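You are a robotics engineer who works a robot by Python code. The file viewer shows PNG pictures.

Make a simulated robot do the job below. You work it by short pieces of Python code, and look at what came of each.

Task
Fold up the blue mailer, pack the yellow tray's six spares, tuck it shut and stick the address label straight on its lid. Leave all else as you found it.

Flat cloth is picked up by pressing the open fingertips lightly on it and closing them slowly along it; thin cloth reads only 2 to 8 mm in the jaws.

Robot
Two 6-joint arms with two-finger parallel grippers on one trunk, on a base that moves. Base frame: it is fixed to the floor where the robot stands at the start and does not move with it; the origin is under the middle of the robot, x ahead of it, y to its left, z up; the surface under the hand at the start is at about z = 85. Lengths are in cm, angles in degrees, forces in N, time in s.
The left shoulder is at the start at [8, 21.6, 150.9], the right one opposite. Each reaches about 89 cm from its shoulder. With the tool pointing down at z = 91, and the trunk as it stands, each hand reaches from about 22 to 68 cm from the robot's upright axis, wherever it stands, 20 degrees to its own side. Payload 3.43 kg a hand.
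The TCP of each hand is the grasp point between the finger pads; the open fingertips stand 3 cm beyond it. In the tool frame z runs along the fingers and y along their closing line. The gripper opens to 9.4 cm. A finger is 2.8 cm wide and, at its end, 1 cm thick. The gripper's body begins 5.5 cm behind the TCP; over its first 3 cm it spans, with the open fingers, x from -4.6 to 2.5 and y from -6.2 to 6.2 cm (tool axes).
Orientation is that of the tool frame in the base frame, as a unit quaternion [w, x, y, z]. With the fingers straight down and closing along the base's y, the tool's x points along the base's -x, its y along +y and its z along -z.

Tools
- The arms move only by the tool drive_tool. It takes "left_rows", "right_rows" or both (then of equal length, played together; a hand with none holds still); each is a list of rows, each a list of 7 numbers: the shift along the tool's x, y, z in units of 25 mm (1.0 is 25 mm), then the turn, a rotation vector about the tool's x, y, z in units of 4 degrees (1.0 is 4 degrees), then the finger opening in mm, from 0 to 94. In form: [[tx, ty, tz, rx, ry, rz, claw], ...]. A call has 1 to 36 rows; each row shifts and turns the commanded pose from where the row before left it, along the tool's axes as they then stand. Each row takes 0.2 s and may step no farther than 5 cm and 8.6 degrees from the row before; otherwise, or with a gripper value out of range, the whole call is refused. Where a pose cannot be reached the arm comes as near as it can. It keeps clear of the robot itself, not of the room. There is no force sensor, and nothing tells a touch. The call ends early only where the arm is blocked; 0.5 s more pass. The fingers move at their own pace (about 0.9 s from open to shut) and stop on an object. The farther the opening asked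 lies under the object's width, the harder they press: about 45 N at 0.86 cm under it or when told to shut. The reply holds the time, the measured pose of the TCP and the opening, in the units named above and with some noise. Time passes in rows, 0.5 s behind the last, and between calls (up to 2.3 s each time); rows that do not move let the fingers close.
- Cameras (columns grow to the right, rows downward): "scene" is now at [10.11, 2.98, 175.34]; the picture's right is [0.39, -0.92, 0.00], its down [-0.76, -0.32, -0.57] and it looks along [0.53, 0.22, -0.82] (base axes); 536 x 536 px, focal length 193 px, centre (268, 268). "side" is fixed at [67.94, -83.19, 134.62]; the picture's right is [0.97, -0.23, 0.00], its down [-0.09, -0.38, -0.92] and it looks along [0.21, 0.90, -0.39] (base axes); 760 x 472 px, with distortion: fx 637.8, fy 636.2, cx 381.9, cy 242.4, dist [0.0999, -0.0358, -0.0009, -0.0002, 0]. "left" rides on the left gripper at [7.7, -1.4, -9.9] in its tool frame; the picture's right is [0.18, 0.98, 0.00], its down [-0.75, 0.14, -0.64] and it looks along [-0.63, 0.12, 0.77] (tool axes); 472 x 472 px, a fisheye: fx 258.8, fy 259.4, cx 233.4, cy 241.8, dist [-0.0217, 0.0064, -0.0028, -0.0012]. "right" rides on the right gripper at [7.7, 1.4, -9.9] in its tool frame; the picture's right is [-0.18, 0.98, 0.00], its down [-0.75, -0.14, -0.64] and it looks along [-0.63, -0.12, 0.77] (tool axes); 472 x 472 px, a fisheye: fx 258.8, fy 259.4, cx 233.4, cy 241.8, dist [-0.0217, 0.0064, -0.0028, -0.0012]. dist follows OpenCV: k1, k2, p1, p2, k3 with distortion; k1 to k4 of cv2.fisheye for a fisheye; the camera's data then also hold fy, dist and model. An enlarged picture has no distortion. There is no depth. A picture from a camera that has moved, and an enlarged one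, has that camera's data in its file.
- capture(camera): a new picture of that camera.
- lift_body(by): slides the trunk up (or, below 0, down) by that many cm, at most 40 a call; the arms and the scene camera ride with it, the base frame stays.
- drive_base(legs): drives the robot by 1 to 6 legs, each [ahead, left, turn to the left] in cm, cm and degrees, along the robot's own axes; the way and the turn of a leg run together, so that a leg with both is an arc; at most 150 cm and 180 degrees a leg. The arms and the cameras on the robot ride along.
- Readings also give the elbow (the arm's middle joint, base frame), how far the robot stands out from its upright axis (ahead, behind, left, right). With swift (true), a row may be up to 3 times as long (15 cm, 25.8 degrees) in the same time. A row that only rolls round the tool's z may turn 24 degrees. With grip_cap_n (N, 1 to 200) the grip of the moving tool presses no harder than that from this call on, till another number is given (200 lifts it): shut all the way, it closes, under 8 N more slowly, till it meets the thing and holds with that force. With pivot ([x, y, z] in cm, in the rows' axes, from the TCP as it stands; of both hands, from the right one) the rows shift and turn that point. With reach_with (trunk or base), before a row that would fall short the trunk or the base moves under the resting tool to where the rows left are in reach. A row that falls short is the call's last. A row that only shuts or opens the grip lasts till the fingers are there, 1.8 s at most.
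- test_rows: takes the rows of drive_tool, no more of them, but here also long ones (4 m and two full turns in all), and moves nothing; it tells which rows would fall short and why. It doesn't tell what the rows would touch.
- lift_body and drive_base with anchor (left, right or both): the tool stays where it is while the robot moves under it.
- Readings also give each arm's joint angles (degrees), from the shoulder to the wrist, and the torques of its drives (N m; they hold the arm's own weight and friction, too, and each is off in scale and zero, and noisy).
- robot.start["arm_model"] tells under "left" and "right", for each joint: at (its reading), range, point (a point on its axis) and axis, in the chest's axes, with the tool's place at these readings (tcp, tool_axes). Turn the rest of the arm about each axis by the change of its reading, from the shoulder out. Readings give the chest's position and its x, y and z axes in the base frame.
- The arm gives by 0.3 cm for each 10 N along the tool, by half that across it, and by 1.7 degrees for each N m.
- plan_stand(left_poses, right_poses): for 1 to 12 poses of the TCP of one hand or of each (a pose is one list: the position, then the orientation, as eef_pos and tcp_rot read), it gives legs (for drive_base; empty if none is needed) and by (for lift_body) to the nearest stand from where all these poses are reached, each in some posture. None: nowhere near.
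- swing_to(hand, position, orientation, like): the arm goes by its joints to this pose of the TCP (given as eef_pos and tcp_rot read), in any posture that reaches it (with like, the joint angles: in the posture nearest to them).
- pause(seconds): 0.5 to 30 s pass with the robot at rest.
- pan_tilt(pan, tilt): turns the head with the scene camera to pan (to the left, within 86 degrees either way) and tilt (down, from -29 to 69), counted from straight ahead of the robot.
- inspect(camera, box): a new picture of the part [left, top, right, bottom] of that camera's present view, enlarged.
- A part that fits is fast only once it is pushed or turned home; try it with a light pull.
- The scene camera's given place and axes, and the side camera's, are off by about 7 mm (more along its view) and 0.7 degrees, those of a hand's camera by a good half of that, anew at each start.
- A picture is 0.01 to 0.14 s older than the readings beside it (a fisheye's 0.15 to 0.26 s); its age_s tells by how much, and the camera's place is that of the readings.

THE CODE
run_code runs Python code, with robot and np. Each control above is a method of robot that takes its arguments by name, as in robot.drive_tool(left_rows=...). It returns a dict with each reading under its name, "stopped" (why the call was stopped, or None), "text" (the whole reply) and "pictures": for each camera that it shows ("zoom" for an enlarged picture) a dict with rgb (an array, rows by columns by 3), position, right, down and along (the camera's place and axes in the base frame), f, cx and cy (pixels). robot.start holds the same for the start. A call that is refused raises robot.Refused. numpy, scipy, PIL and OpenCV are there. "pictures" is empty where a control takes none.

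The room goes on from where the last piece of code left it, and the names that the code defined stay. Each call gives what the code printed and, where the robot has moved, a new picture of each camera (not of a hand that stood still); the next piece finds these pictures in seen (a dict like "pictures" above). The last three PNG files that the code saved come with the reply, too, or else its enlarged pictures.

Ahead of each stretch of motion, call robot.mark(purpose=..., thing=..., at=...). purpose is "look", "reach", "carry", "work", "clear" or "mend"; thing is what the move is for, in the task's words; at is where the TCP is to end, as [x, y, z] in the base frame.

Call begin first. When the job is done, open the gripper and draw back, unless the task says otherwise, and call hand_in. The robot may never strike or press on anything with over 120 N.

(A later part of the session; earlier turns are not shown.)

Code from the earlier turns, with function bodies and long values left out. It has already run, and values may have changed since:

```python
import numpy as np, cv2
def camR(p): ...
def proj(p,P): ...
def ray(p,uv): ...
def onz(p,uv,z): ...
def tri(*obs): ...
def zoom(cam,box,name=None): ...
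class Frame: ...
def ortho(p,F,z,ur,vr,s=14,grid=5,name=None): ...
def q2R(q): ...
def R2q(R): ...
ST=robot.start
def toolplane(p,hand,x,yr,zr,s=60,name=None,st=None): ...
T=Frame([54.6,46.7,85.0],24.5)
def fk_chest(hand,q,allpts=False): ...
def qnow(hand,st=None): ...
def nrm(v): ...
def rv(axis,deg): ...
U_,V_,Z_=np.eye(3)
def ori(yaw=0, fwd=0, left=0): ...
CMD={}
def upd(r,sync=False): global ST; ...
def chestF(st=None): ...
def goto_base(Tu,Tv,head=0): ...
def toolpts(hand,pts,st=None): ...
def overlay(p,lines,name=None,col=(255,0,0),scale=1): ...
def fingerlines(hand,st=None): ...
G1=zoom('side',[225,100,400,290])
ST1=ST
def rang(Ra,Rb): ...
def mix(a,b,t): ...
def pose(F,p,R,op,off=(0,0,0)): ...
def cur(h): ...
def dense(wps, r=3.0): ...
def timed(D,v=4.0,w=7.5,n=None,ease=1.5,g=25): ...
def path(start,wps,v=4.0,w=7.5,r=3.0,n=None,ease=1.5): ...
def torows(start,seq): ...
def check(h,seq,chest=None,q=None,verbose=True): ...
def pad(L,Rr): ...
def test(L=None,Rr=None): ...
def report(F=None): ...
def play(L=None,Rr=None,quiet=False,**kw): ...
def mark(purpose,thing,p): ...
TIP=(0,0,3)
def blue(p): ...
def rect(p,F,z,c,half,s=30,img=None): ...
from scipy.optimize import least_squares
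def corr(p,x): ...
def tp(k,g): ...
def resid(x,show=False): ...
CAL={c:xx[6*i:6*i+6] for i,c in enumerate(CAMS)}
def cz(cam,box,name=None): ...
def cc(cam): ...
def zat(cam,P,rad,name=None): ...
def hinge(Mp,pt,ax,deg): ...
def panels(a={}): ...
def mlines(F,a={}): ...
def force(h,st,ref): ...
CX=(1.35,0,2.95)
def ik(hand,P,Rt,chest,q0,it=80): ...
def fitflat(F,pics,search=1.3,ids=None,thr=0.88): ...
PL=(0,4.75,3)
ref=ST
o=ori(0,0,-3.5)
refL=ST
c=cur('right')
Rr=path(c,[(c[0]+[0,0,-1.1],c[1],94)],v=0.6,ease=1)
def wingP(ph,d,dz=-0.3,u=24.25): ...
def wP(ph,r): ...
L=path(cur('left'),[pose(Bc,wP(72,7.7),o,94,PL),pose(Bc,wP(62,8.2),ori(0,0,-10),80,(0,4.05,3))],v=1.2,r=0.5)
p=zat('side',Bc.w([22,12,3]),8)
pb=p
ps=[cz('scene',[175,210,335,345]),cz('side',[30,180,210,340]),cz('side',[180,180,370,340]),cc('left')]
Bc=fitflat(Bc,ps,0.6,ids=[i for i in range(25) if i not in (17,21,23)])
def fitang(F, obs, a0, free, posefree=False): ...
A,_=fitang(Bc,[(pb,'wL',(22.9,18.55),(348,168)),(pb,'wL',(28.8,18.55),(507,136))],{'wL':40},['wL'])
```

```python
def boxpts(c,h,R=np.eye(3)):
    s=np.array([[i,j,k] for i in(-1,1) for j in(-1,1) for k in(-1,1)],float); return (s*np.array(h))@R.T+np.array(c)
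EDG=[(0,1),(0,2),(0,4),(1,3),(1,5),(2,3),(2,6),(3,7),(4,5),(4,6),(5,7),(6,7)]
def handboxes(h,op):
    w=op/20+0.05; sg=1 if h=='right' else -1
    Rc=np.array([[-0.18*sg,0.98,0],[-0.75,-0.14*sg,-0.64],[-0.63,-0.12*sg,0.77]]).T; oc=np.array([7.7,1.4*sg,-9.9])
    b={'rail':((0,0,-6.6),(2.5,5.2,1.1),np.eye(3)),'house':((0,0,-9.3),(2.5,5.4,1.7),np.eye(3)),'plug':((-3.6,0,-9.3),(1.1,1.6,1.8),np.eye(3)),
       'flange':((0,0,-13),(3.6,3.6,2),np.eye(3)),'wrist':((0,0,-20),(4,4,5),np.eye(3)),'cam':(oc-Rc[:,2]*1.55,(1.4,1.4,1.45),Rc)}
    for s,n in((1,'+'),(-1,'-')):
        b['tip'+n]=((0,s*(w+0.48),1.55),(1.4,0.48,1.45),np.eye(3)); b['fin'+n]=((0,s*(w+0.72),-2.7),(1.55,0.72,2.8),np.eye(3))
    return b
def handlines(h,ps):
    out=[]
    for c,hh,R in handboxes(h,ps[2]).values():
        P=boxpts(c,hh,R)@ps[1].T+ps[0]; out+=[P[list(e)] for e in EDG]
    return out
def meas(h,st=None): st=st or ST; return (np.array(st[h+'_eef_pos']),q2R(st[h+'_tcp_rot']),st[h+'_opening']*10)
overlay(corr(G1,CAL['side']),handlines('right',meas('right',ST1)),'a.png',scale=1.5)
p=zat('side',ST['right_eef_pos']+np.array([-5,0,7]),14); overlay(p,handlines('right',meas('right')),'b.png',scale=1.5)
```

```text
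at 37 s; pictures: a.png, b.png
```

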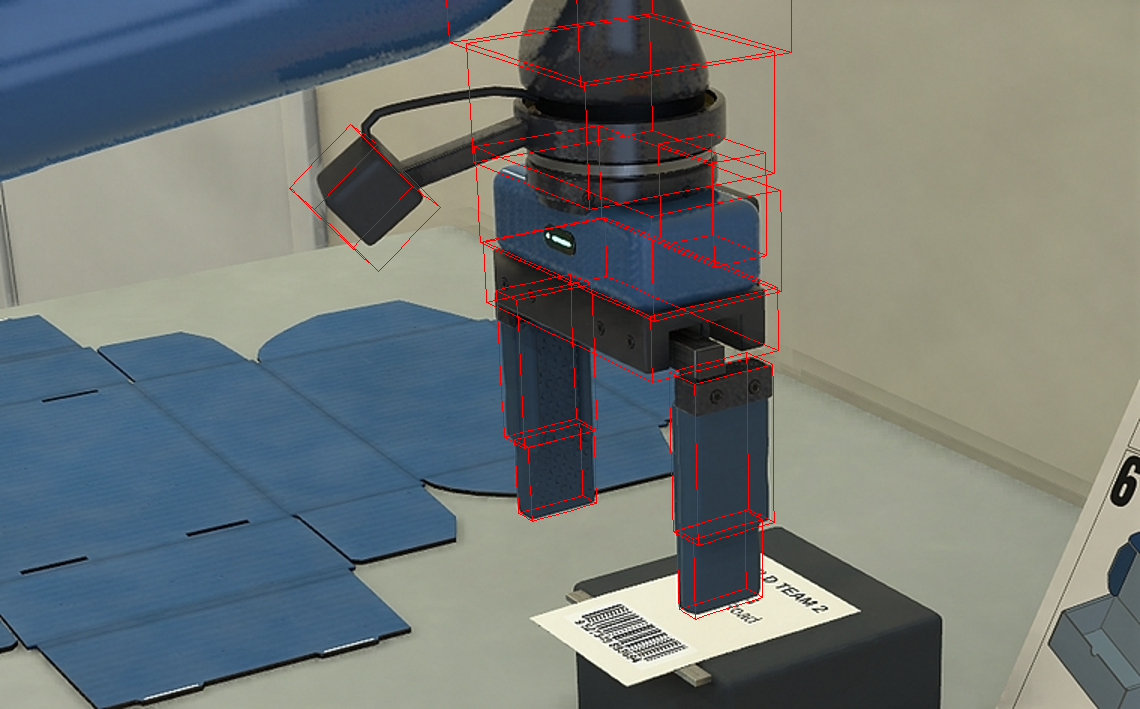

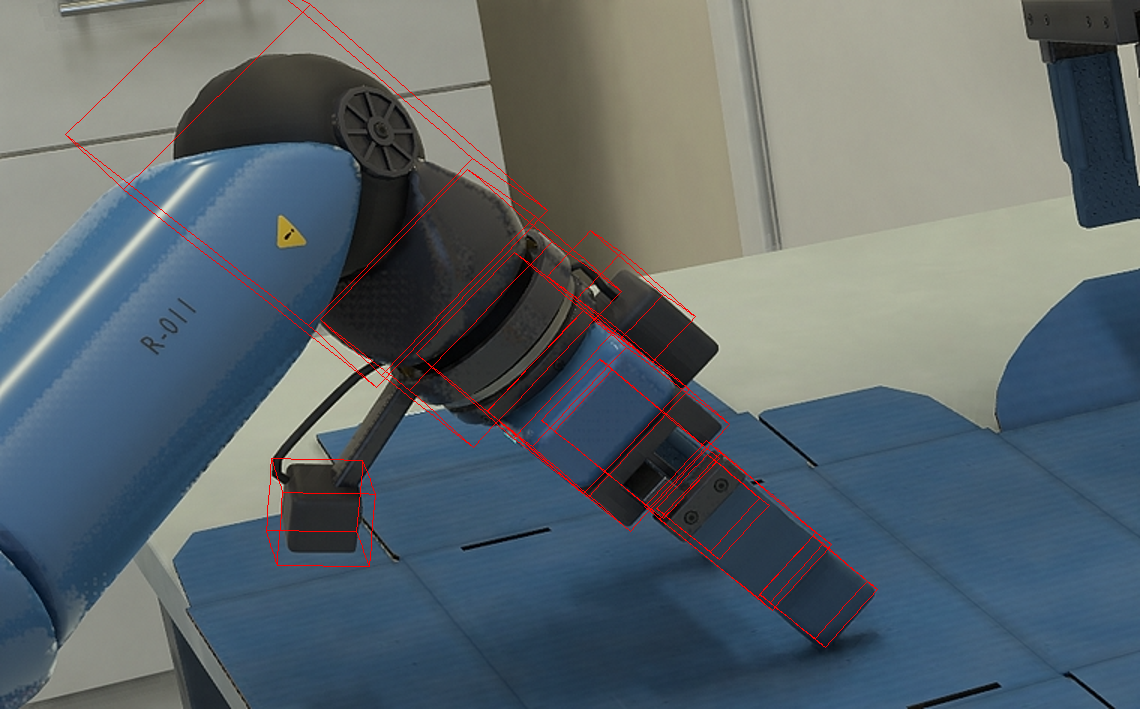

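```python
from matplotlib.path import Path as MPath
```

```text
Traceback (most recent call last):
  File "code36", line 2, in <module>
    from matplotlib.path import Path as MPath
ModuleNotFoundError: No module named 'matplotlib'
at 37 s; pictures: none, as the robot has not moved
```

```python
FLAT={}
for k,v in panels().items():
    if k[0]=='M': continue
    poly=v[:-1,:2].astype(np.float32); lo=poly.min(0); hi=poly.max(0)
    g=[(a,b) for a in np.arange(lo[0],hi[0],0.8) for b in np.arange(lo[1],hi[1],0.8) if cv2.pointPolygonTest(poly,(float(a),float(b)),False)>=0]
    e=np.concatenate([np.linspace(v[i,:2],v[i+1,:2],int(np.linalg.norm(v[i]-v[i+1])/0.4)+2) for i in range(len(v)-1)])
    pts=np.concatenate([np.array(g).reshape(-1,2),e]); FLAT[k]=np.c_[pts,np.full(len(pts),-0.15),np.ones(len(pts))]
def cloud(F,a):
    o=panels(a); return {k:F.w((FLAT[k]@o['M'+k].T)[:,:3]) for k in FLAT}
def sdbox(P,c,hh,R):
    q=np.abs((P-np.array(c))@R)-np.array(hh); return np.linalg.norm(np.maximum(q,0),axis=1)+np.minimum(q.max(1),0)
def sdcap(P,a,b,r):
    t=np.clip((P-a)@(b-a)/((b-a)@(b-a)),0,1); return np.linalg.norm(P-a-np.outer(t,b-a),axis=1)-r
def handsd(h,ps,P,q=None,ch=None):
    Pl=(P-ps[0])@ps[1]; out={}
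    for k,(c,hh,R) in handboxes(h,ps[2]).items():
        if k=='wrist': out[k]=sdcap(Pl,np.array([0,0,-16.5]),np.array([0,0,-20.5]),4.3).min()
        elif k=='flange': out[k]=np.maximum(np.hypot(Pl[:,0],Pl[:,1])-3.6,np.abs(Pl[:,2]+13)-2).min()
        else: out[k]=sdbox(Pl,c,hh,R).min()
    out['stalk']=sdcap(Pl,np.array([3,0,-13.5]),np.array([8,0,-11.5]),0.9).min()
    if q is not None:
        pts=(ch or chestF()).w(fk_chest(h,q,True)[2]); out['fore']=sdcap(P,pts[2],pts[4],4.8).min()
    return out
def handcloud(h,ps,q=None,ch=None):
    out=[]
    for k,(c,hh,R) in handboxes(h,ps[2]).items():
        if k in('wrist','flange'): continue
        P=boxpts(c,hh,R); out+=[np.linspace(P[a],P[b],5) for a,b in EDG]
    an=np.linspace(0,2*np.pi,12,endpoint=False)
    for z,r in((-12,3.6),(-15,3.6),(-18,3.8),(-20.5,4.3),(-23,3.4),(-24.7,1)): out.append(np.c_[r*np.cos(an),r*np.sin(an),np.full(12,z)])
    P=np.concatenate(out)@ps[1].T+ps[0]
    if q is not None:
        pts=(ch or chestF()).w(fk_chest(h,q,True)[2]); d=nrm(pts[4]-pts[2]); e1=nrm(np.cross(d,Z_)); e2=np.cross(d,e1)
        P=np.concatenate([P]+[pts[2]+(pts[4]-pts[2])*t+r*(np.outer(np.cos(an),e1)+np.outer(np.sin(an),e2)) for t,r in zip(np.linspace(0,1,8),np.linspace(6,4.3,8))])
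    return P
def clear(h,seq,F,angs,skip=(),other=None,qs=None,ch=None,thr=1.0):
    res={}
    for i,ps in enumerate(seq):
        a=angs[i] if isinstance(angs,list) else angs; Fi=F[i] if isinstance(F,list) else F; q=None if qs is None else qs[i]
        if i==0 or isinstance(angs,list) or isinstance(F,list): C=cloud(Fi,a)
        for k,P in C.items():
            for part,d in handsd(h,ps,P,q,ch).items():
                if (k in skip and part[:3] in('tip','fin')): continue
                if d-0.15<thr and d-0.15<res.get((k,part),(99,))[0]: res[(k,part)]=(round(float(d-0.15),1),i)
        Hc=handcloud(h,ps,q,ch); Hl=T.l(Hc); m=Hl[:,0]>-25
        if m.any():
            d=Hl[m,2].min()
            if d<res.get('bench',(99,))[0]: res['bench']=(round(float(d),1),i)
        if other is not None:
            op,oq=other[0][min(i,len(other[0])-1)],(other[1][min(i,len(other[1])-1)] if other[1] is not None else None)
            d=min(handsd('left' if h=='right' else 'right',op,Hc,oq,ch).values())
            if d<res.get('other hand',(99,))[0]: res['other hand']=(round(float(d),1),i)
    print(h,'clearance',res); return res
def onpanel(F,a,k,pt,Rl,op,off=(0,0,0)):
    M=panels(a)['M'+k]; return pose(F,(M@np.r_[pt,1])[:3],M[:3,:3]@Rl,op,off)
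def wingtool(psi): return rv(Z_,psi)@ori(0,0,-90)     # fingers along -v, pads on the faces; psi>0 turns them toward +u
def wp(b,lam,w,psi,op,s=3.5,u=23.4): return onpanel(Bc,{'b':b,'lid':lam,'wL':w},'wL',[u,11.7+s,-0.15],wingtool(psi),op,TIP)
L=path(cur('left'),[wp(0,0,38,15,40,8.6,u=22.6),wp(0,0,38,15,24)],v=2,r=2)
qs=check('left',L); clear('left',L,Bc,A,qs=qs)
keys=[(0,0,38,15),(10,-5,40,15),(30,-15,42,13),(50,-25,44,8),(90,-42,45,-2),(115,-52,45,-10),(135,-60,45,-15)]
sq=[wp(*k,0) for k in keys]; an=[{'b':k[0],'lid':k[1],'wL':k[2]} for k in keys]
q2=check('left',sq,q=qs[-1]); print(np.array(q2).round(0))
clear('left',sq,Bc,an,skip=('wL',),other=([meas('right')],[qnow('right')]),qs=q2,thr=2)
clear('right',[meas('right')]*len(an),Bc,an,skip=('base',),thr=3)
```

```text
left rows 10 ik err 0.01 margin 17 jump 7 lowest(elbow/wrist/cam) 7.7 q end [ 16.  44.  35.  54. -81. -19.]
left clearance {'bench': (0.4, 9), ('wL', 'tip+'): (0.6, 3), ('wL', 'fin+'): (0.8, 9)}
left rows 7 ik err 0.00 margin 22 jump 23 lowest(elbow/wrist/cam) 6.4 q end [ 28.  -6. 121.  62. -90. -50.]
[[ 16.  44.  35.  54. -81. -19.]
 [ 16.  37.  51.  53. -84. -16.]
 [ 16.  30.  69.  54. -86. -15.]
 [ 17.  25.  83.  54. -90. -16.]
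 [ 21.  12. 106.  57. -93. -26.]
 [ 24.   3. 116.  59. -93. -37.]
 [ 28.  -6. 121.  62. -90. -50.]]
left clearance {'bench': (1.3, 0), 'other hand': (8.8, 6)}
right clearance {'bench': (0.4, 0), ('b', 'tip-'): (1.2, 6), ('b', 'tip+'): (1.5, 6), ('b', 'fin+'): (1.2, 6), ('b', 'fin-'): (0.9, 6), ('lid', 'tip+'): (1.4, 6), ('lid', 'fin+'): (1.2, 6), ('lid', 'tip-'): (1.3, 6), ('lid', 'fin-'): (0.9, 6)}
at 37 s; pictures: none, as the robot has not moved
```

```python
test(L,None)
mark('reach','blue mailer lid wing',L[-1])
play(L,None)
p=zat('side',Bc.w([22,14,3]),8); overlay(p,mlines(Bc,A),'a.png',scale=1.0)
```

```text
every row is in reach
left at [13.84  4.91  4.02] meas-cmd [-0.19 -0.02 -0.11] rot err 0.4 open 2.91 tq [0.14, 16.99, -0.34, 4.87, 1.27, -0.11, 0.02]
right at [ -7.73 -11.72   3.66] meas-cmd [-0.02 -0.    1.05] rot err 1.2 open 9.38 tq [0.14, 1.41, -0.82, -3.47, 2.12, -1.24, 0.01]
t 39.7 chest z 134.82
at 40 s; pictures: scene, left, side, a.png
```

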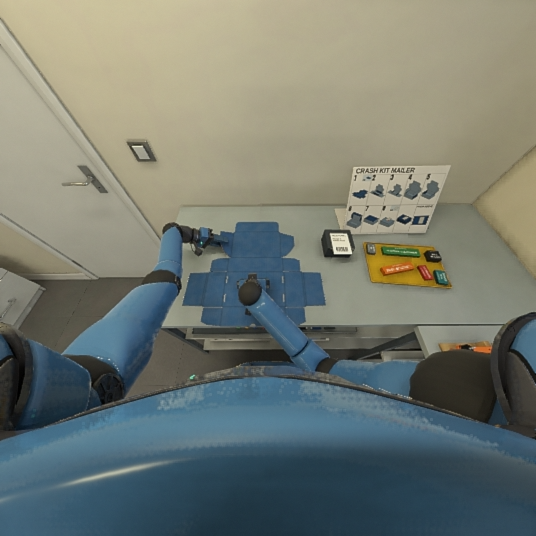

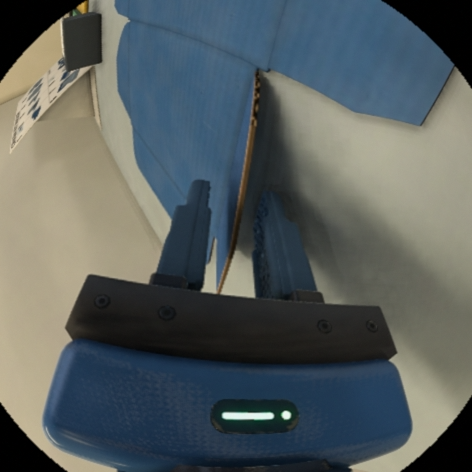

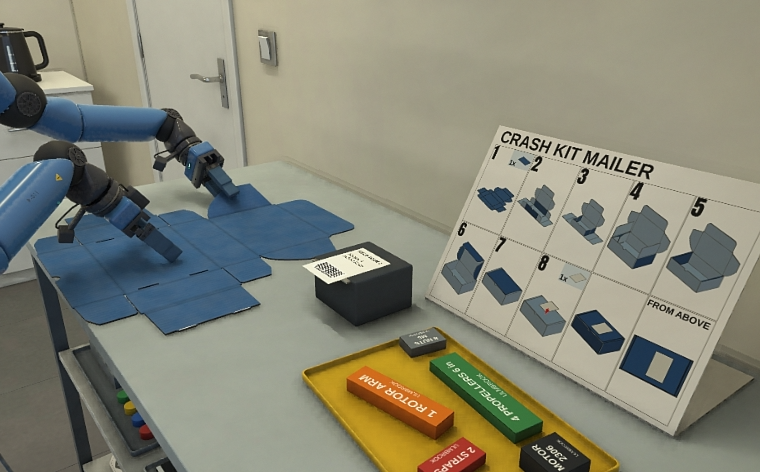

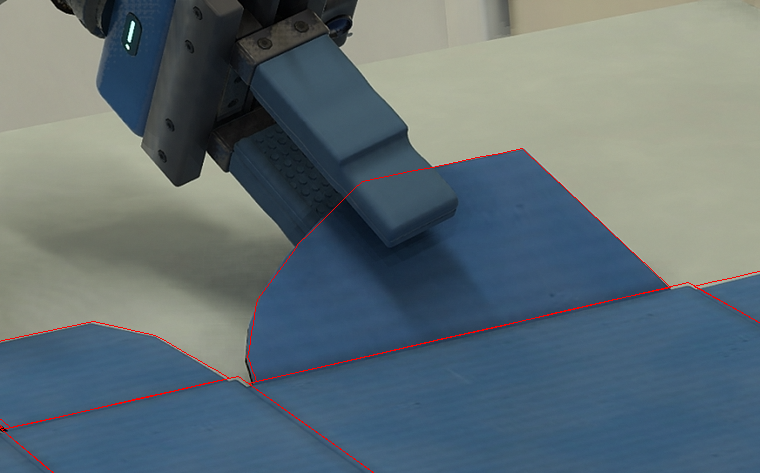

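```python
def grip(h,op,n=1): c=cur(h); return [(c[0],c[1],float(op))]*n
K=np.array(keys,float)
def kb(b): return [b]+[float(np.interp(b,K[:,0],K[:,j])) for j in (1,2,3)]
mark('work','blue mailer back wall',wp(*kb(50),0))
play(grip('left',0),None,grip_cap_n=15)
refL=ST
L=timed([cur('left')]+[wp(*kb(b),0) for b in np.arange(2,51,2)],v=1.6,w=5)
play(L,None); print(force('left',ST,refL)@T.R)
a=dict(zip(('b','lid','wL'),kb(50)))
p=zat('side',Bc.w([14,0,6]),18); overlay(p,mlines(Bc,a),'a.png',scale=1.3)
```

```text
left at [13.85  4.91  3.99] meas-cmd [-0.18 -0.02 -0.14] rot err 0.1 open 0.66 tq [0.42, 17.6, 0.11, 4.82, 1.45, 0.06, -0.14]
right at [ -7.73 -11.72   3.66] meas-cmd [-0.02 -0.    1.05] rot err 1.1 open 9.38 tq [0.17, 1.43, -0.66, -3.05, 2.15, -1.27, 0.01]
t 41.5 chest z 134.82
left at [ 8.79  4.61 12.7 ] meas-cmd [-0.3   0.01 -0.51] rot err 0.4 open 0.61 tq [1.61, 20.78, 0.09, 8.76, 3.5, 2.07, 0.05]
right at [ -7.56 -11.59   3.59] meas-cmd [0.15 0.13 0.98] rot err 1.3 open 9.38 tq [0.64, -1.56, -0.81, -3.6, 2.07, -2.17, -0.03]
t 43.6 chest z 134.94
[-4.14  1.6  -9.67]
at 44 s; pictures: scene, left, side, a.png
```

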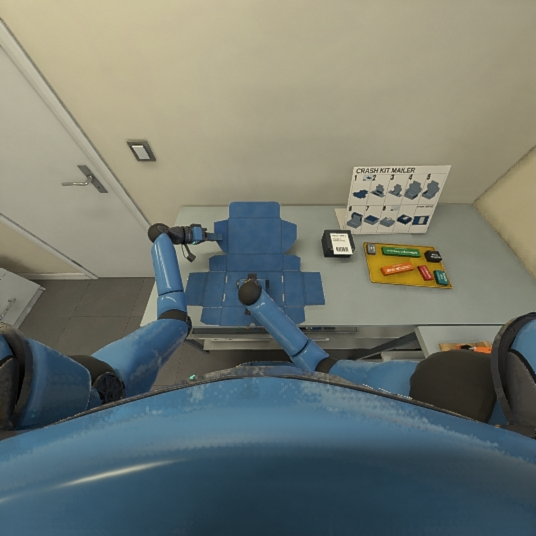

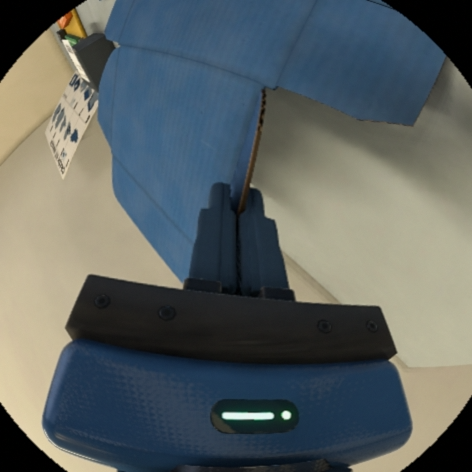

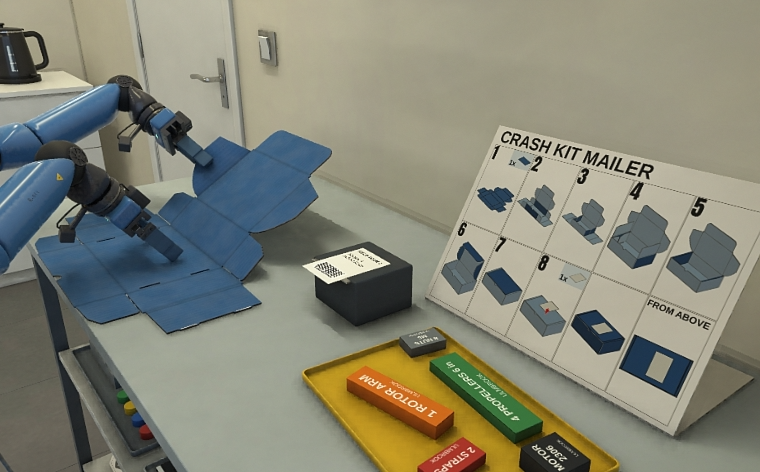

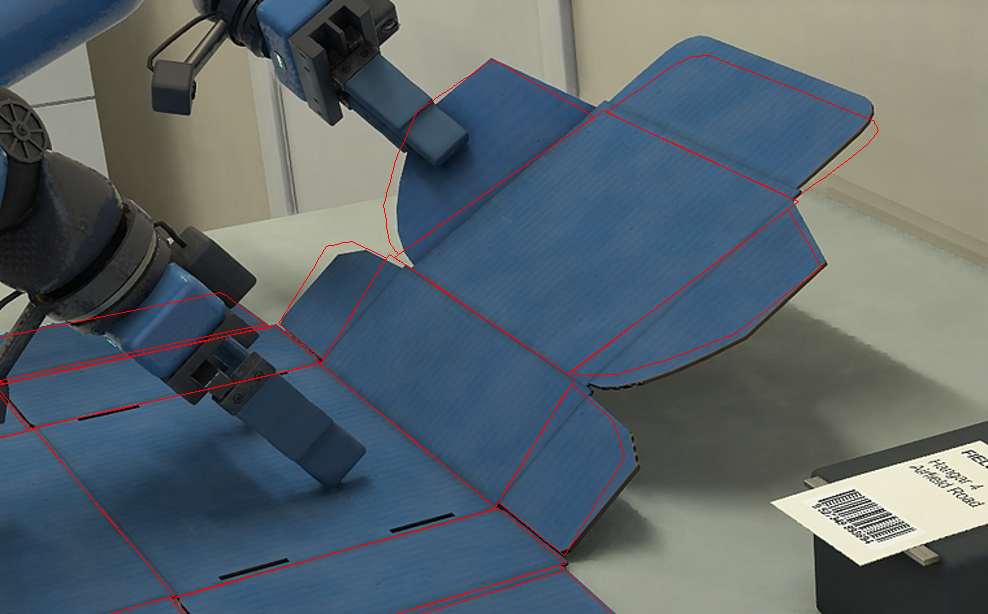

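```python
s=1/1.3
A,_=fitang(Bc,[(p,'b',(14.2,-20.2),np.array((637,468))*s),(p,'b',(14.2,20.2),np.array((338,255))*s),(p,'b',(15.35,17.7),np.array((366,250))*s),(p,'lid',(31.9,-11.7),np.array((799,189))*s),(p,'lid',(31.9,11.7),np.array((607,101))*s),(p,'wL',(28.8,18.55),np.array((491,60))*s),(p,'wR',(28.8,-18.55),np.array((825,264))*s)],a,['b','lid','wL'])
overlay(p,mlines(Bc,A),'a.png',scale=1.3)
M=panels(A)['MwL']; print('tip on wing',np.linalg.inv(M)@np.r_[Bc.l(toolpts('left',TIP)),1]); print(M[:3,:3].T@Bc.R.T@q2R(ST['left_tcp_rot']))
p2=cz('left',[170,60,320,240],'b.png')
p3=cz('side',[20,215,290,345]); overlay(p3,mlines(Bc,A),'c.png',scale=1.3)
```

```text
{'b': 40.8, 'lid': -9.8, 'wL': 42.5} T [ -8.73 -11.71   0.31] 24.0 res [ 0.06 -0.1   0.05 -0.03 -0.03  0.06  0.04  0.12 -0.18  0.03  0.   -0.    0.04 -0.15]
tip on wing [22.78 15.31  0.03  1.  ]
[[-0.99 -0.07  0.07]
 [-0.07  0.03 -1.  ]
 [ 0.07 -1.   -0.04]]
at 44 s; pictures: a.png, b.png, c.png
```

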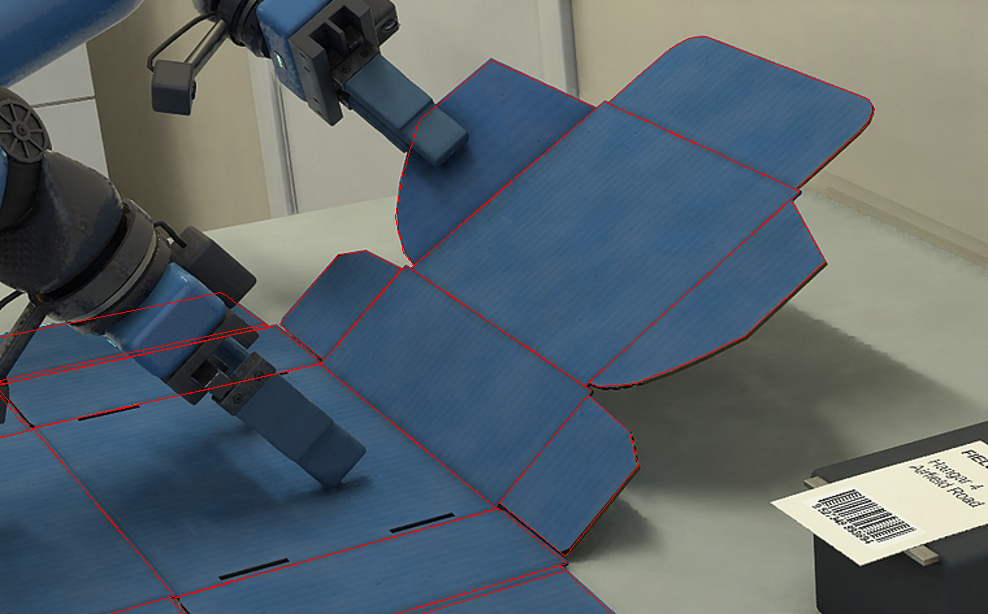

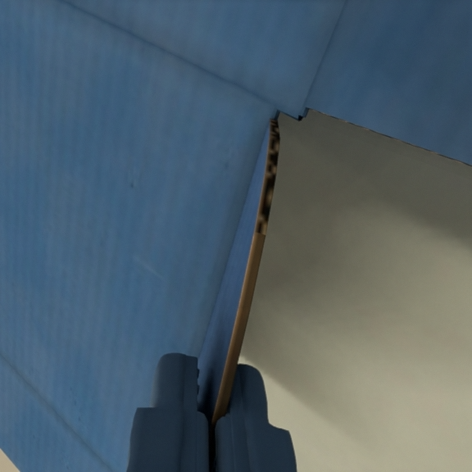

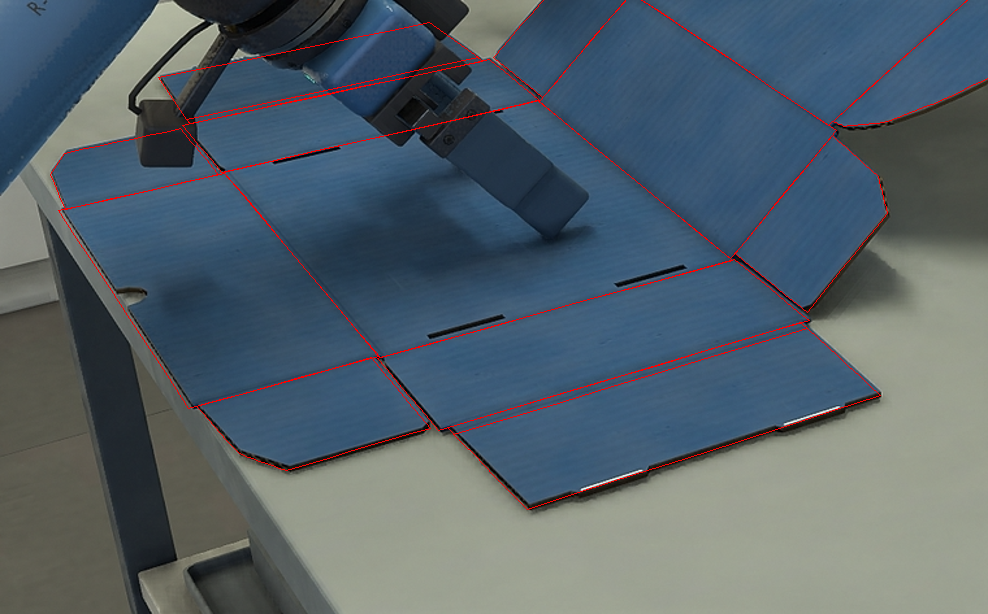

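```python
def wq(F,b,lam,w,psi,op,pt=(22.8,15.3,-0.1)): return onpanel(F,{'b':b,'lid':lam,'wL':w},'wL',list(pt),wingtool(psi),op,TIP)
Bn=Frame(Bc.w([-2,0,0]),Bc.deg)
for ut,tl in ((-2.5,38),(-3.5,40),(-4.5,40)):
    hp=pose(Bn,[ut,0,0.2],ori(0,tl),94,CX); qr=check('right',[hp])
    for b in (135,145): clear('right',[hp],Bn,{'b':b,'lid':-10,'wL':25},skip=('base',),qs=qr,thr=3.5)
hp=pose(Bn,[-4,0,0.2],ori(0,40),94,CX); qr=check('right',[hp])
for w,psi in ((40,-15),(40,-30),(25,-15),(25,-25),(15,-20)):
    ks=[(41,42,4),(65,38,0),(90,32+(w-25)/2,psi*0.35),(115,w+3,psi*0.75),(138,w,psi)]
    sq=[wq(Bn,b,-10,ww,ps_,0) for b,ww,ps_ in ks]; an=[{'b':b,'lid':-10,'wL':ww} for b,ww,ps_ in ks]
    print(w,psi); q2=check('left',sq); clear('left',sq,Bn,an,skip=('wL',),other=([hp],qr),qs=q2,thr=2.5)
```

```text
right rows 1 ik err 0.01 margin 31 jump 8 lowest(elbow/wrist/cam) 4.2 q end [-53.  -2. 110. -30. -84.  50.]
right clearance {('lid', 'plug'): (1.8, 0), ('lid', 'flange'): (3.0, 0), ('lid', 'wrist'): (3.0, 0), ('t', 'plug'): (3.5, 0), ('t', 'flange'): (3.2, 0), ('t', 'wrist'): (2.7, 0), ('t', 'fore'): (2.4, 0), 'bench': (0.4, 0)}
right clearance {('b', 'tip+'): (3.3, 0), ('b', 'tip-'): (3.3, 0), ('lid', 'rail'): (1.0, 0), ('lid', 'house'): (0.6, 0), ('lid', 'plug'): (-1.1, 0), ('lid', 'flange'): (-0.9, 0), ('lid', 'wrist'): (-0.3, 0), ('lid', 'tip+'): (3.0, 0), ('lid', 'fin+'): (2.2, 0), ('lid', 'tip-'): (3.0, 0), ('lid', 'fin-'): (2.2, 0), ('lid', 'fore'): (2.6, 0), ('t', 'house'): (2.4, 0), ('t', 'plug'): (2.3, 0), ('t', 'flange'): (-0.9, 0), ('t', 'wrist'): (-2.4, 0), ('t', 'fore'): (-2.9, 0), 'bench': (0.4, 0)}
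right rows 1 ik err 0.00 margin 32 jump 11 lowest(elbow/wrist/cam) 3.7 q end [-55.  -4. 111. -32. -83.  53.]
right clearance {('f', 'fin+'): (3.5, 0), ('f', 'fin-'): (3.5, 0), ('lid', 'plug'): (3.0, 0), 'bench': (0.4, 0)}
right clearance {('f', 'fin+'): (3.5, 0), ('f', 'fin-'): (3.5, 0), ('lid', 'rail'): (2.0, 0), ('lid', 'house'): (1.7, 0), ('lid', 'plug'): (-0.4, 0), ('lid', 'flange'): (0.5, 0), ('lid', 'wrist'): (1.2, 0), ('lid', 'fin+'): (3.2, 0), ('lid', 'fin-'): (3.2, 0), ('t', 'house'): (2.3, 0), ('t', 'plug'): (1.5, 0), ('t', 'flange'): (0.3, 0), ('t', 'wrist'): (-0.8, 0), ('t', 'fore'): (-1.3, 0), 'bench': (0.4, 0)}
right rows 1 ik err 0.00 margin 31 jump 12 lowest(elbow/wrist/cam) 3.7 q end [-57.  -4. 111. -33. -84.  54.]
right clearance {('f', 'tip+'): (2.9, 0), ('f', 'fin+'): (2.8, 0), ('f', 'tip-'): (2.9, 0), ('f', 'fin-'): (2.8, 0), 'bench': (0.4, 0)}
right clearance {('f', 'tip+'): (2.9, 0), ('f', 'fin+'): (2.8, 0), ('f', 'tip-'): (2.9, 0), ('f', 'fin-'): (2.8, 0), ('lid', 'rail'): (2.7, 0), ('lid', 'house'): (2.4, 0), ('lid', 'plug'): (0.3, 0), ('lid', 'flange'): (1.2, 0), ('lid', 'wrist'): (2.2, 0), ('t', 'house'): (2.6, 0), ('t', 'plug'): (0.9, 0), ('t', 'flange'): (1.0, 0), ('t', 'wrist'): (-0.1, 0), ('t', 'fore'): (-0.4, 0), 'bench': (0.4, 0)}
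right rows 1 ik err 0.00 margin 31 jump 11 lowest(elbow/wrist/cam) 3.7 q end [-56.  -4. 111. -33. -84.  53.]
40 -15
left rows 5 ik err 0.00 margin 22 jump 33 lowest(elbow/wrist/cam) -4.0 q end [  42.  -17.   97.  100.  -93. -128.]
left clearance {'bench': (-3.6, 4), 'other hand': (7.9, 4), ('iL', 'cam'): (0.2, 4), ('efL', 'house'): (2.3, 4), ('iL', 'stalk'): (0.5, 4)}
40 -30
left rows 5 ik err 0.00 margin 23 jump 34 lowest(elbow/wrist/cam) -1.0 q end [  42.  -23.  112.   87.  -84. -119.]
left clearance {'bench': (-0.5, 4), 'other hand': (7.7, 4)}
25 -15
left rows 5 ik err 0.00 margin 12 jump 31 lowest(elbow/wrist/cam) -1.5 q end [  41.   -9.   97.   92. -103. -125.]
left clearance {'bench': (-1.1, 4), 'other hand': (8.7, 4), ('iL', 'cam'): (-0.8, 4), ('iL', 'stalk'): (1.6, 4)}
25 -25
left rows 5 ik err 0.01 margin 17 jump 31 lowest(elbow/wrist/cam) 0.6 q end [  42.  -13.  107.   85.  -98. -121.]
left clearance {'bench': (1.0, 4), 'other hand': (8.6, 4), ('iL', 'cam'): (1.4, 4)}
15 -20
left rows 5 ik err 0.00 margin 8 jump 30 lowest(elbow/wrist/cam) 1.5 q end [  40.   -6.  102.   85. -107. -123.]
left clearance {'bench': (1.8, 4), 'other hand': (9.1, 4), ('iL', 'cam'): (2.2, 4)}
at 44 s; pictures: none, as the robot has not moved
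```

```python
PC=(0,0,1.6)
def wq(F,b,lam,w,psi,op,pt=(22.7,16.7,-0.1)): return onpanel(F,{'b':b,'lid':lam,'wL':w},'wL',list(pt),wingtool(psi),op,PC)
KB=np.array([(41,42,4),(65,37,-2),(90,32,-14),(115,29,-28),(138,28,-40),(150,28,-46)],float)
def wb(F,b,op=0): return wq(F,b,-10,np.interp(b,KB[:,0],KB[:,1]),np.interp(b,KB[:,0],KB[:,2]),op)
def ab(b): return {'b':b,'lid':-10,'wL':float(np.interp(b,KB[:,0],KB[:,1]))}
print(T.l(wb(Bc,41)[0]),T.l(ST['left_eef_pos']))
Bn=Frame(Bc.w([-2.3,0,0]),Bc.deg)
L1=timed([cur('left')]+[wb(Bc,b) for b in np.arange(43,88,2)],v=1.8,w=6)
R1=path(cur('right'),[pose(Bc,[1.5,0,-0.4],ori(0,35),94,CX)],n=len(L1))
R2=path(R1[-1],[pose(Bn,[-4,0,-0.4],ori(0,40),94,CX)],v=1.5); L2=path(L1[-1],[wb(Bn,87)],n=len(R2))
R3=path(R2[-1],[pose(Bn,[-4,0,-0.85],ori(0,40),94,CX)],v=0.5,ease=1)
L=L1+L2; Rr=R1+R2+R3
check('left',L); qr=check('right',Rr)
bs=[87,100,115,125,138]; sq=[wb(Bn,b) for b in bs]; q2=check('left',sq); clear('left',sq,Bn,[ab(b) for b in bs],skip=('wL',),other=([Rr[-1]],qr[-1:]),qs=q2,thr=2.5)
test(L,Rr)
mark('work','blue mailer back wall',L[-1])
play(L,Rr); print(force('left',ST,refL)@T.R)
p=zat('side',Bn.w([4,0,12]),24); overlay(p,mlines(Bn,ab(87)),'a.png',scale=1.4)
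```

```text
[ 8.9   4.81 12.54] [ 8.79  4.61 12.7 ]
left rows 16 ik err 0.01 margin 19 jump 6 lowest(elbow/wrist/cam) 7.3 q end [ 28.   6. 106.  72. -96. -58.]
right rows 18 ik err 0.01 margin 32 jump 2 lowest(elbow/wrist/cam) 2.6 q end [-57.  -4. 110. -33. -82.  55.]
left rows 5 ik err 0.01 margin 18 jump 41 lowest(elbow/wrist/cam) 2.5 q end [  40.  -20.  118.   73.  -88. -115.]
left clearance {'bench': (3.1, 4), 'other hand': (8.7, 4), ('wL', 'rail'): (1.9, 4)}
every row is in reach
left at [-4.21  5.58 15.21] meas-cmd [-0.15  0.05 -0.53] rot err 1.9 open 0.7 tq [0.73, 15.44, 0.51, 8.82, 4.8, 3.54, -0.58]
right at [-15.59 -11.44   3.71] meas-cmd [0.31 0.22 1.12] rot err 2.1 open 9.37 tq [-3.5, -5.29, -0.95, -6.52, 4.68, -3.0, -0.17]
t 47.5 chest z 134.84
[ -6.85   6.98 -13.02]
at 48 s; pictures: scene, right, left, side, a.png
```

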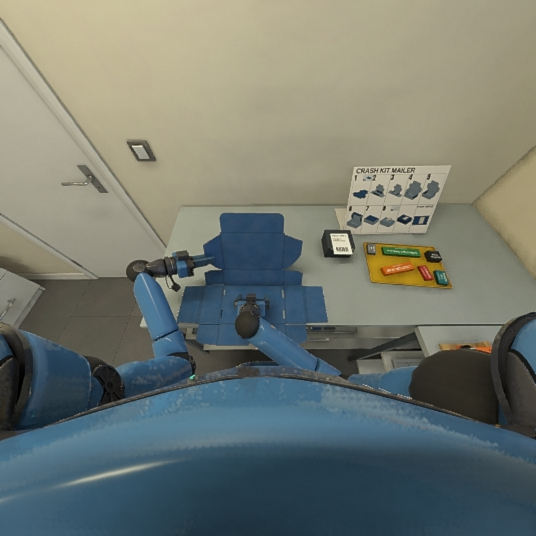

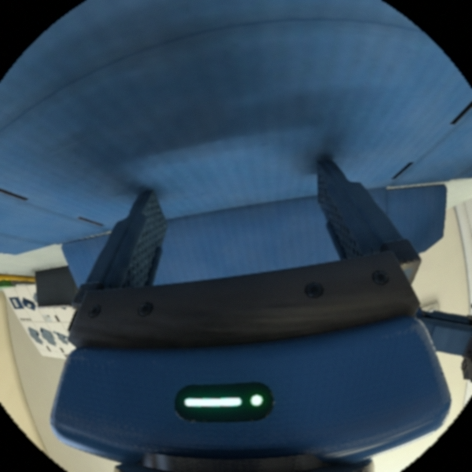

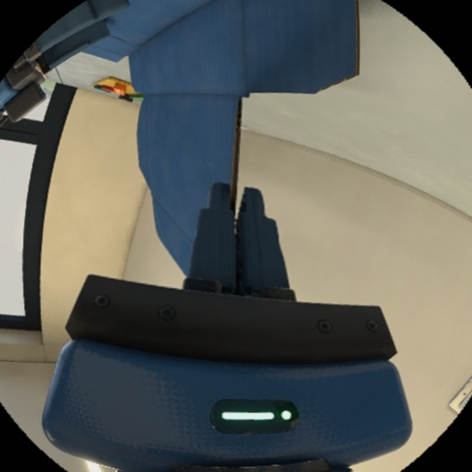

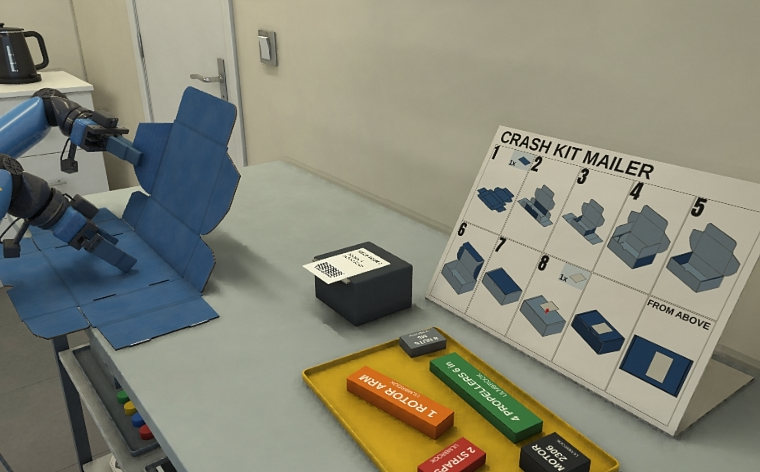

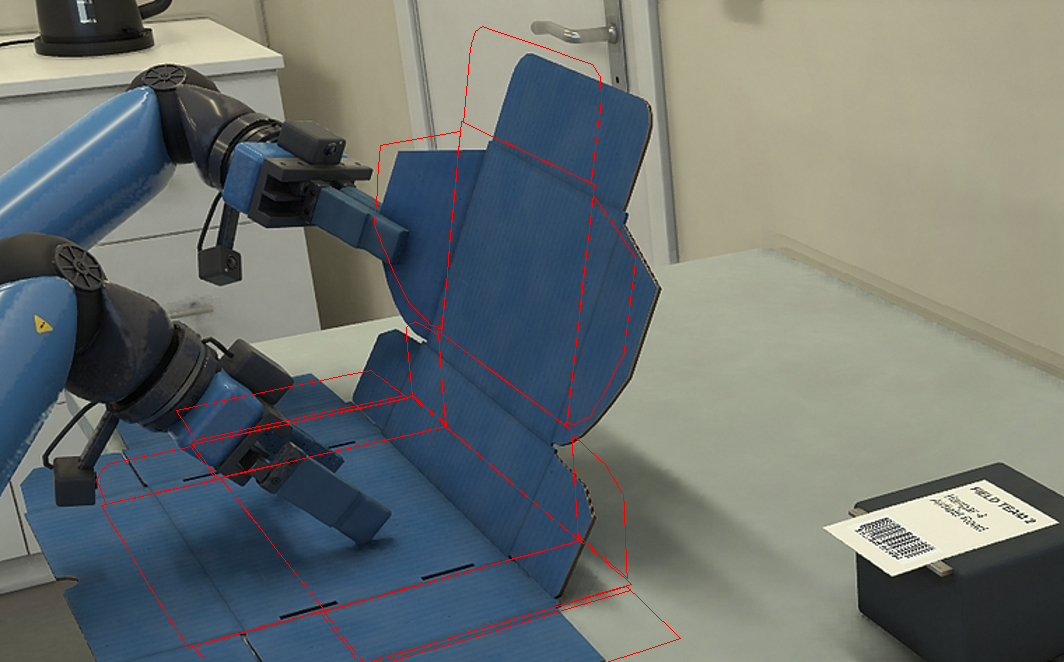

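```python
pw=p
ps=[cz('scene',[170,265,340,365]),cz('side',[0,230,230,360])]
G=fitflat(Frame(Bn.w([-4,0,0]),Bn.deg),ps,1.8,ids=[0,1,2,3,4,5,6,7,9,11,14,15,16],thr=0.85)
Bc=fitflat(G,ps,0.6,ids=[0,1,2,3,4,5,6,7,9,11,14,15,16],thr=0.85)
s=1/1.4
A,_=fitang(Bc,[(pw,'b',(14.2,20.2),np.array((380,333))*s),(pw,'lid',(31.9,-11.7),np.array((625,212))*s),(pw,'lid',(31.9,11.7),np.array((492,138))*s),(pw,'wL',(28.8,18.55),np.array((398,152))*s),(pw,'wR',(28.8,-18.55),np.array((658,288))*s),(pw,'b',(16,-12.5),np.array((552,443))*s)],ab(70),['b','lid','wL'])
overlay(pw,mlines(Bc,A),'a.png',scale=1.4); overlay(ps[0],mlines(Bc,A),'b.png',scale=1.6)
M=panels(A)['MwL']; print('pad centre on wing',np.linalg.inv(M)@np.r_[Bc.l(toolpts('left',PC)),1]); print(M[:3,:3].T@Bc.R.T@q2R(ST['left_tcp_rot']))
print('holder',Bc.l(toolpts('right',[[1.35,5,2.95],[1.35,-5,2.95]])))
```

```text
n 16 median res 0.08 centre T [-15.47 -11.33   0.31] heading 23.86
n 17 median res 0.07 centre T [-15.46 -11.29   0.31] heading 23.89
{'b': 63.2, 'lid': 0.5, 'wL': 40.3} T [-15.46 -11.29   0.31] 23.9 res [ 0.01  0.46  0.09 -0.11 -0.02  0.56 -0.02  0.07 -0.04 -0.42 -0.08  0.13]
pad centre on wing [22.66 16.79 -0.14  1.  ]
[[-0.98  0.17 -0.11]
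 [ 0.09 -0.13 -0.99]
 [-0.18 -0.98  0.11]]
holder [[ 0.85  4.92  0.41]
 [ 0.82 -5.08  0.19]]
at 48 s; pictures: a.png, b.png
```

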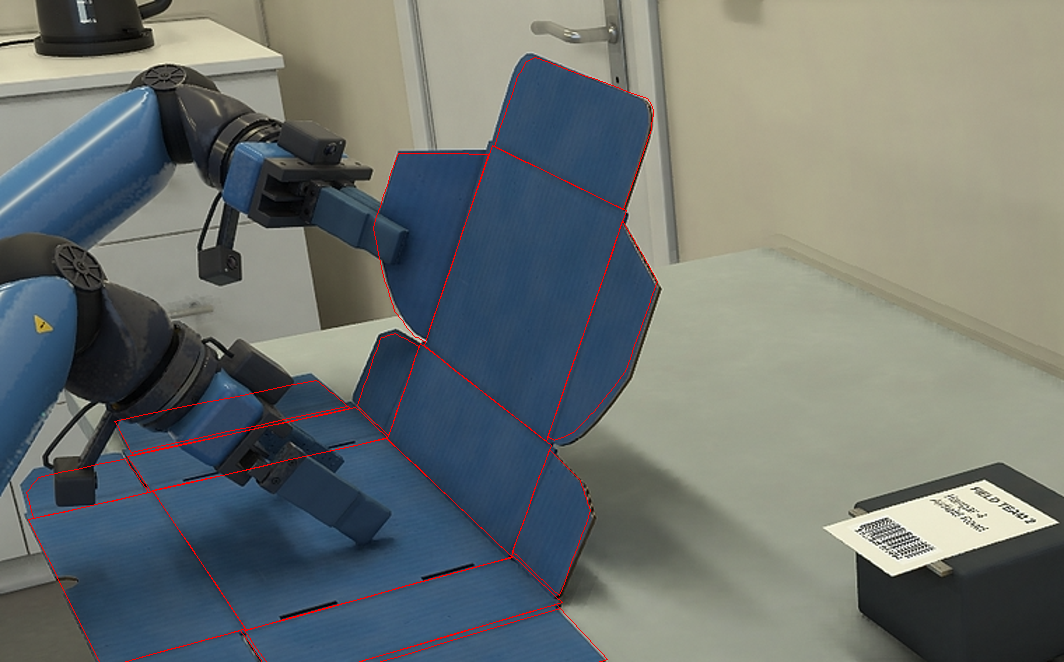

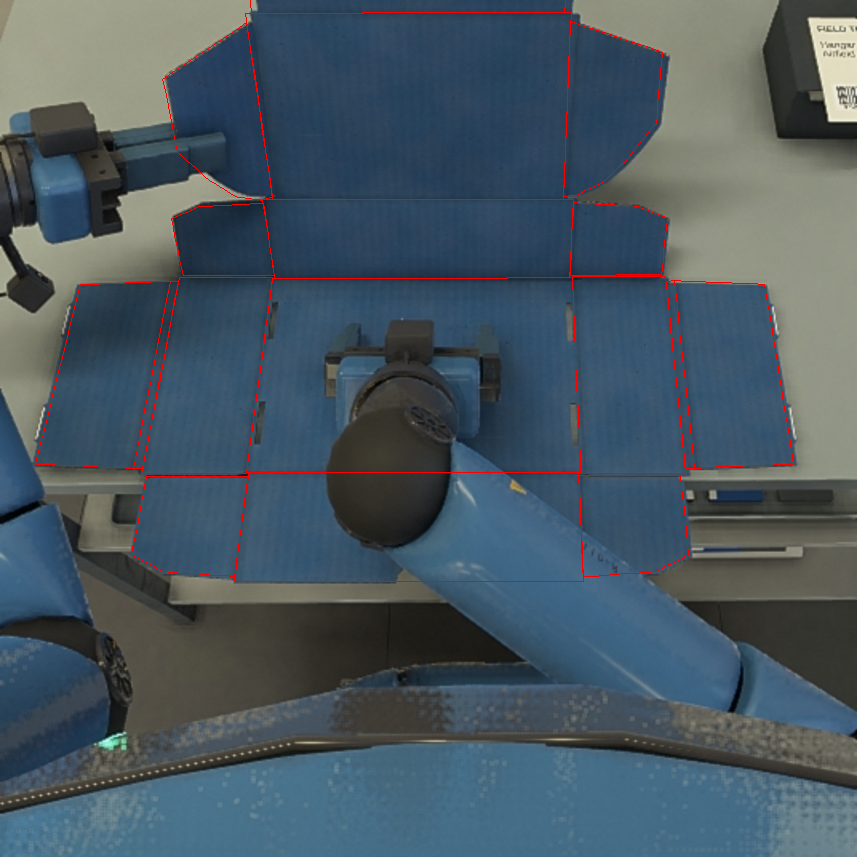

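```python
hc=Bc.l(CMD['right'][0]+CMD['right'][1]@np.array(CX)); print(hc)
for tl in (47,50,52):
    hp=pose(Bc,[0.85,-0.1,0.15],ori(0,tl),94,CX); qr=check('right',[hp])
    for b in (135,140): clear('right',[hp],Bc,{'b':b,'lid':-10,'wL':25},skip=('base',),qs=qr,thr=2.5)
bs=np.arange(71,136,2)
L=timed([cur('left')]+[wb(Bc,b) for b in bs],v=1.8,w=6)
Rr=path(cur('right'),[pose(Bc,[0.7,-0.1,-0.75],ori(0,50),94,CX)],n=5)
q2=check('left',L); qr=check('right',Rr)
bs=[71,87,100,115,125,135]; sq=[wb(Bc,b) for b in bs]; q2=check('left',sq); clear('left',sq,Bc,[ab(b) for b in bs],skip=('wL',),other=([Rr[-1]],qr[-1:]),qs=q2,thr=2.5)
test(L,Rr)
```

```text
[ 0.43 -0.36 -0.85]
right rows 1 ik err 0.00 margin 36 jump 6 lowest(elbow/wrist/cam) 1.8 q end [-59.  -6. 110. -40. -79.  59.]
right clearance {('b', 'tip+'): (2.3, 0), ('b', 'fin+'): (2.3, 0), ('b', 'tip-'): (2.3, 0), ('b', 'fin-'): (2.3, 0), ('lid', 'plug'): (0.8, 0), ('lid', 'flange'): (2.2, 0), ('lid', 'tip+'): (2.4, 0), ('lid', 'fin+'): (2.3, 0), ('lid', 'tip-'): (2.4, 0), ('lid', 'fin-'): (2.3, 0), 'bench': (0.4, 0)}
right clearance {('b', 'tip+'): (1.7, 0), ('b', 'fin+'): (1.7, 0), ('b', 'tip-'): (1.7, 0), ('b', 'fin-'): (1.7, 0), ('lid', 'rail'): (1.4, 0), ('lid', 'house'): (1.6, 0), ('lid', 'plug'): (-0.5, 0), ('lid', 'flange'): (0.9, 0), ('lid', 'wrist'): (1.0, 0), ('lid', 'tip+'): (1.7, 0), ('lid', 'fin+'): (1.7, 0), ('lid', 'tip-'): (1.7, 0), ('lid', 'fin-'): (1.7, 0), ('t', 'flange'): (1.5, 0), ('t', 'wrist'): (0.9, 0), ('t', 'fore'): (0.9, 0), 'bench': (0.4, 0)}
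right rows 1 ik err 0.01 margin 38 jump 10 lowest(elbow/wrist/cam) 1.0 q end [-61.  -7. 109. -44. -77.  62.]
right clearance {('f', 'cam'): (2.0, 0), ('b', 'tip+'): (2.3, 0), ('b', 'tip-'): (2.3, 0), ('lid', 'plug'): (1.5, 0), 'bench': (0.4, 0)}
right clearance {('f', 'cam'): (2.0, 0), ('b', 'tip+'): (1.9, 0), ('b', 'fin+'): (1.9, 0), ('b', 'tip-'): (1.9, 0), ('b', 'fin-'): (1.9, 0), ('lid', 'rail'): (1.9, 0), ('lid', 'house'): (2.2, 0), ('lid', 'plug'): (0.1, 0), ('lid', 'flange'): (1.5, 0), ('lid', 'wrist'): (2.0, 0), ('lid', 'tip+'): (1.9, 0), ('lid', 'fin+'): (1.8, 0), ('lid', 'tip-'): (1.9, 0), ('lid', 'fin-'): (1.8, 0), ('t', 'flange'): (2.4, 0), ('t', 'wrist'): (1.9, 0), ('t', 'fore'): (2.1, 0), 'bench': (0.4, 0)}
right rows 1 ik err 0.00 margin 38 jump 12 lowest(elbow/wrist/cam) 0.4 q end [-62.  -7. 109. -46. -76.  64.]
right clearance {('f', 'cam'): (1.4, 0), ('b', 'tip+'): (2.4, 0), ('b', 'tip-'): (2.4, 0), ('lid', 'plug'): (1.9, 0), 'bench': (0.4, 0)}
right clearance {('f', 'cam'): (1.4, 0), ('b', 'tip+'): (1.9, 0), ('b', 'fin+'): (2.0, 0), ('b', 'tip-'): (1.9, 0), ('b', 'fin-'): (2.0, 0), ('lid', 'rail'): (2.2, 0), ('lid', 'plug'): (0.5, 0), ('lid', 'flange'): (1.9, 0), ('lid', 'tip+'): (1.9, 0), ('lid', 'fin+'): (2.0, 0), ('lid', 'tip-'): (1.9, 0), ('lid', 'fin-'): (2.0, 0), 'bench': (0.4, 0)}
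left rows 14 ik err 0.00 margin 13 jump 9 lowest(elbow/wrist/cam) 3.2 q end [  48.  -23.  122.   74.  -97. -114.]
right rows 5 ik err 0.01 margin 33 jump 3 lowest(elbow/wrist/cam) 0.1 q end [-61.  -7. 108. -44. -76.  63.]
left rows 6 ik err 0.01 margin 13 jump 17 lowest(elbow/wrist/cam) 3.2 q end [  48.  -23.  122.   74.  -97. -114.]
left clearance {'bench': (4.7, 5), 'other hand': (8.4, 5), ('wL', 'rail'): (2.0, 5)}
left hand would fall short: row 11, 12, 13, 14 (row 11: the arm would meet the robot's body; short by 0.4 cm and 1.0 degrees; the last pose is in reach with the trunk moved by -50.0 cm; with reach_with the robot looks for a place from which the rows are in reach)
at 48 s; pictures: scene, side
```

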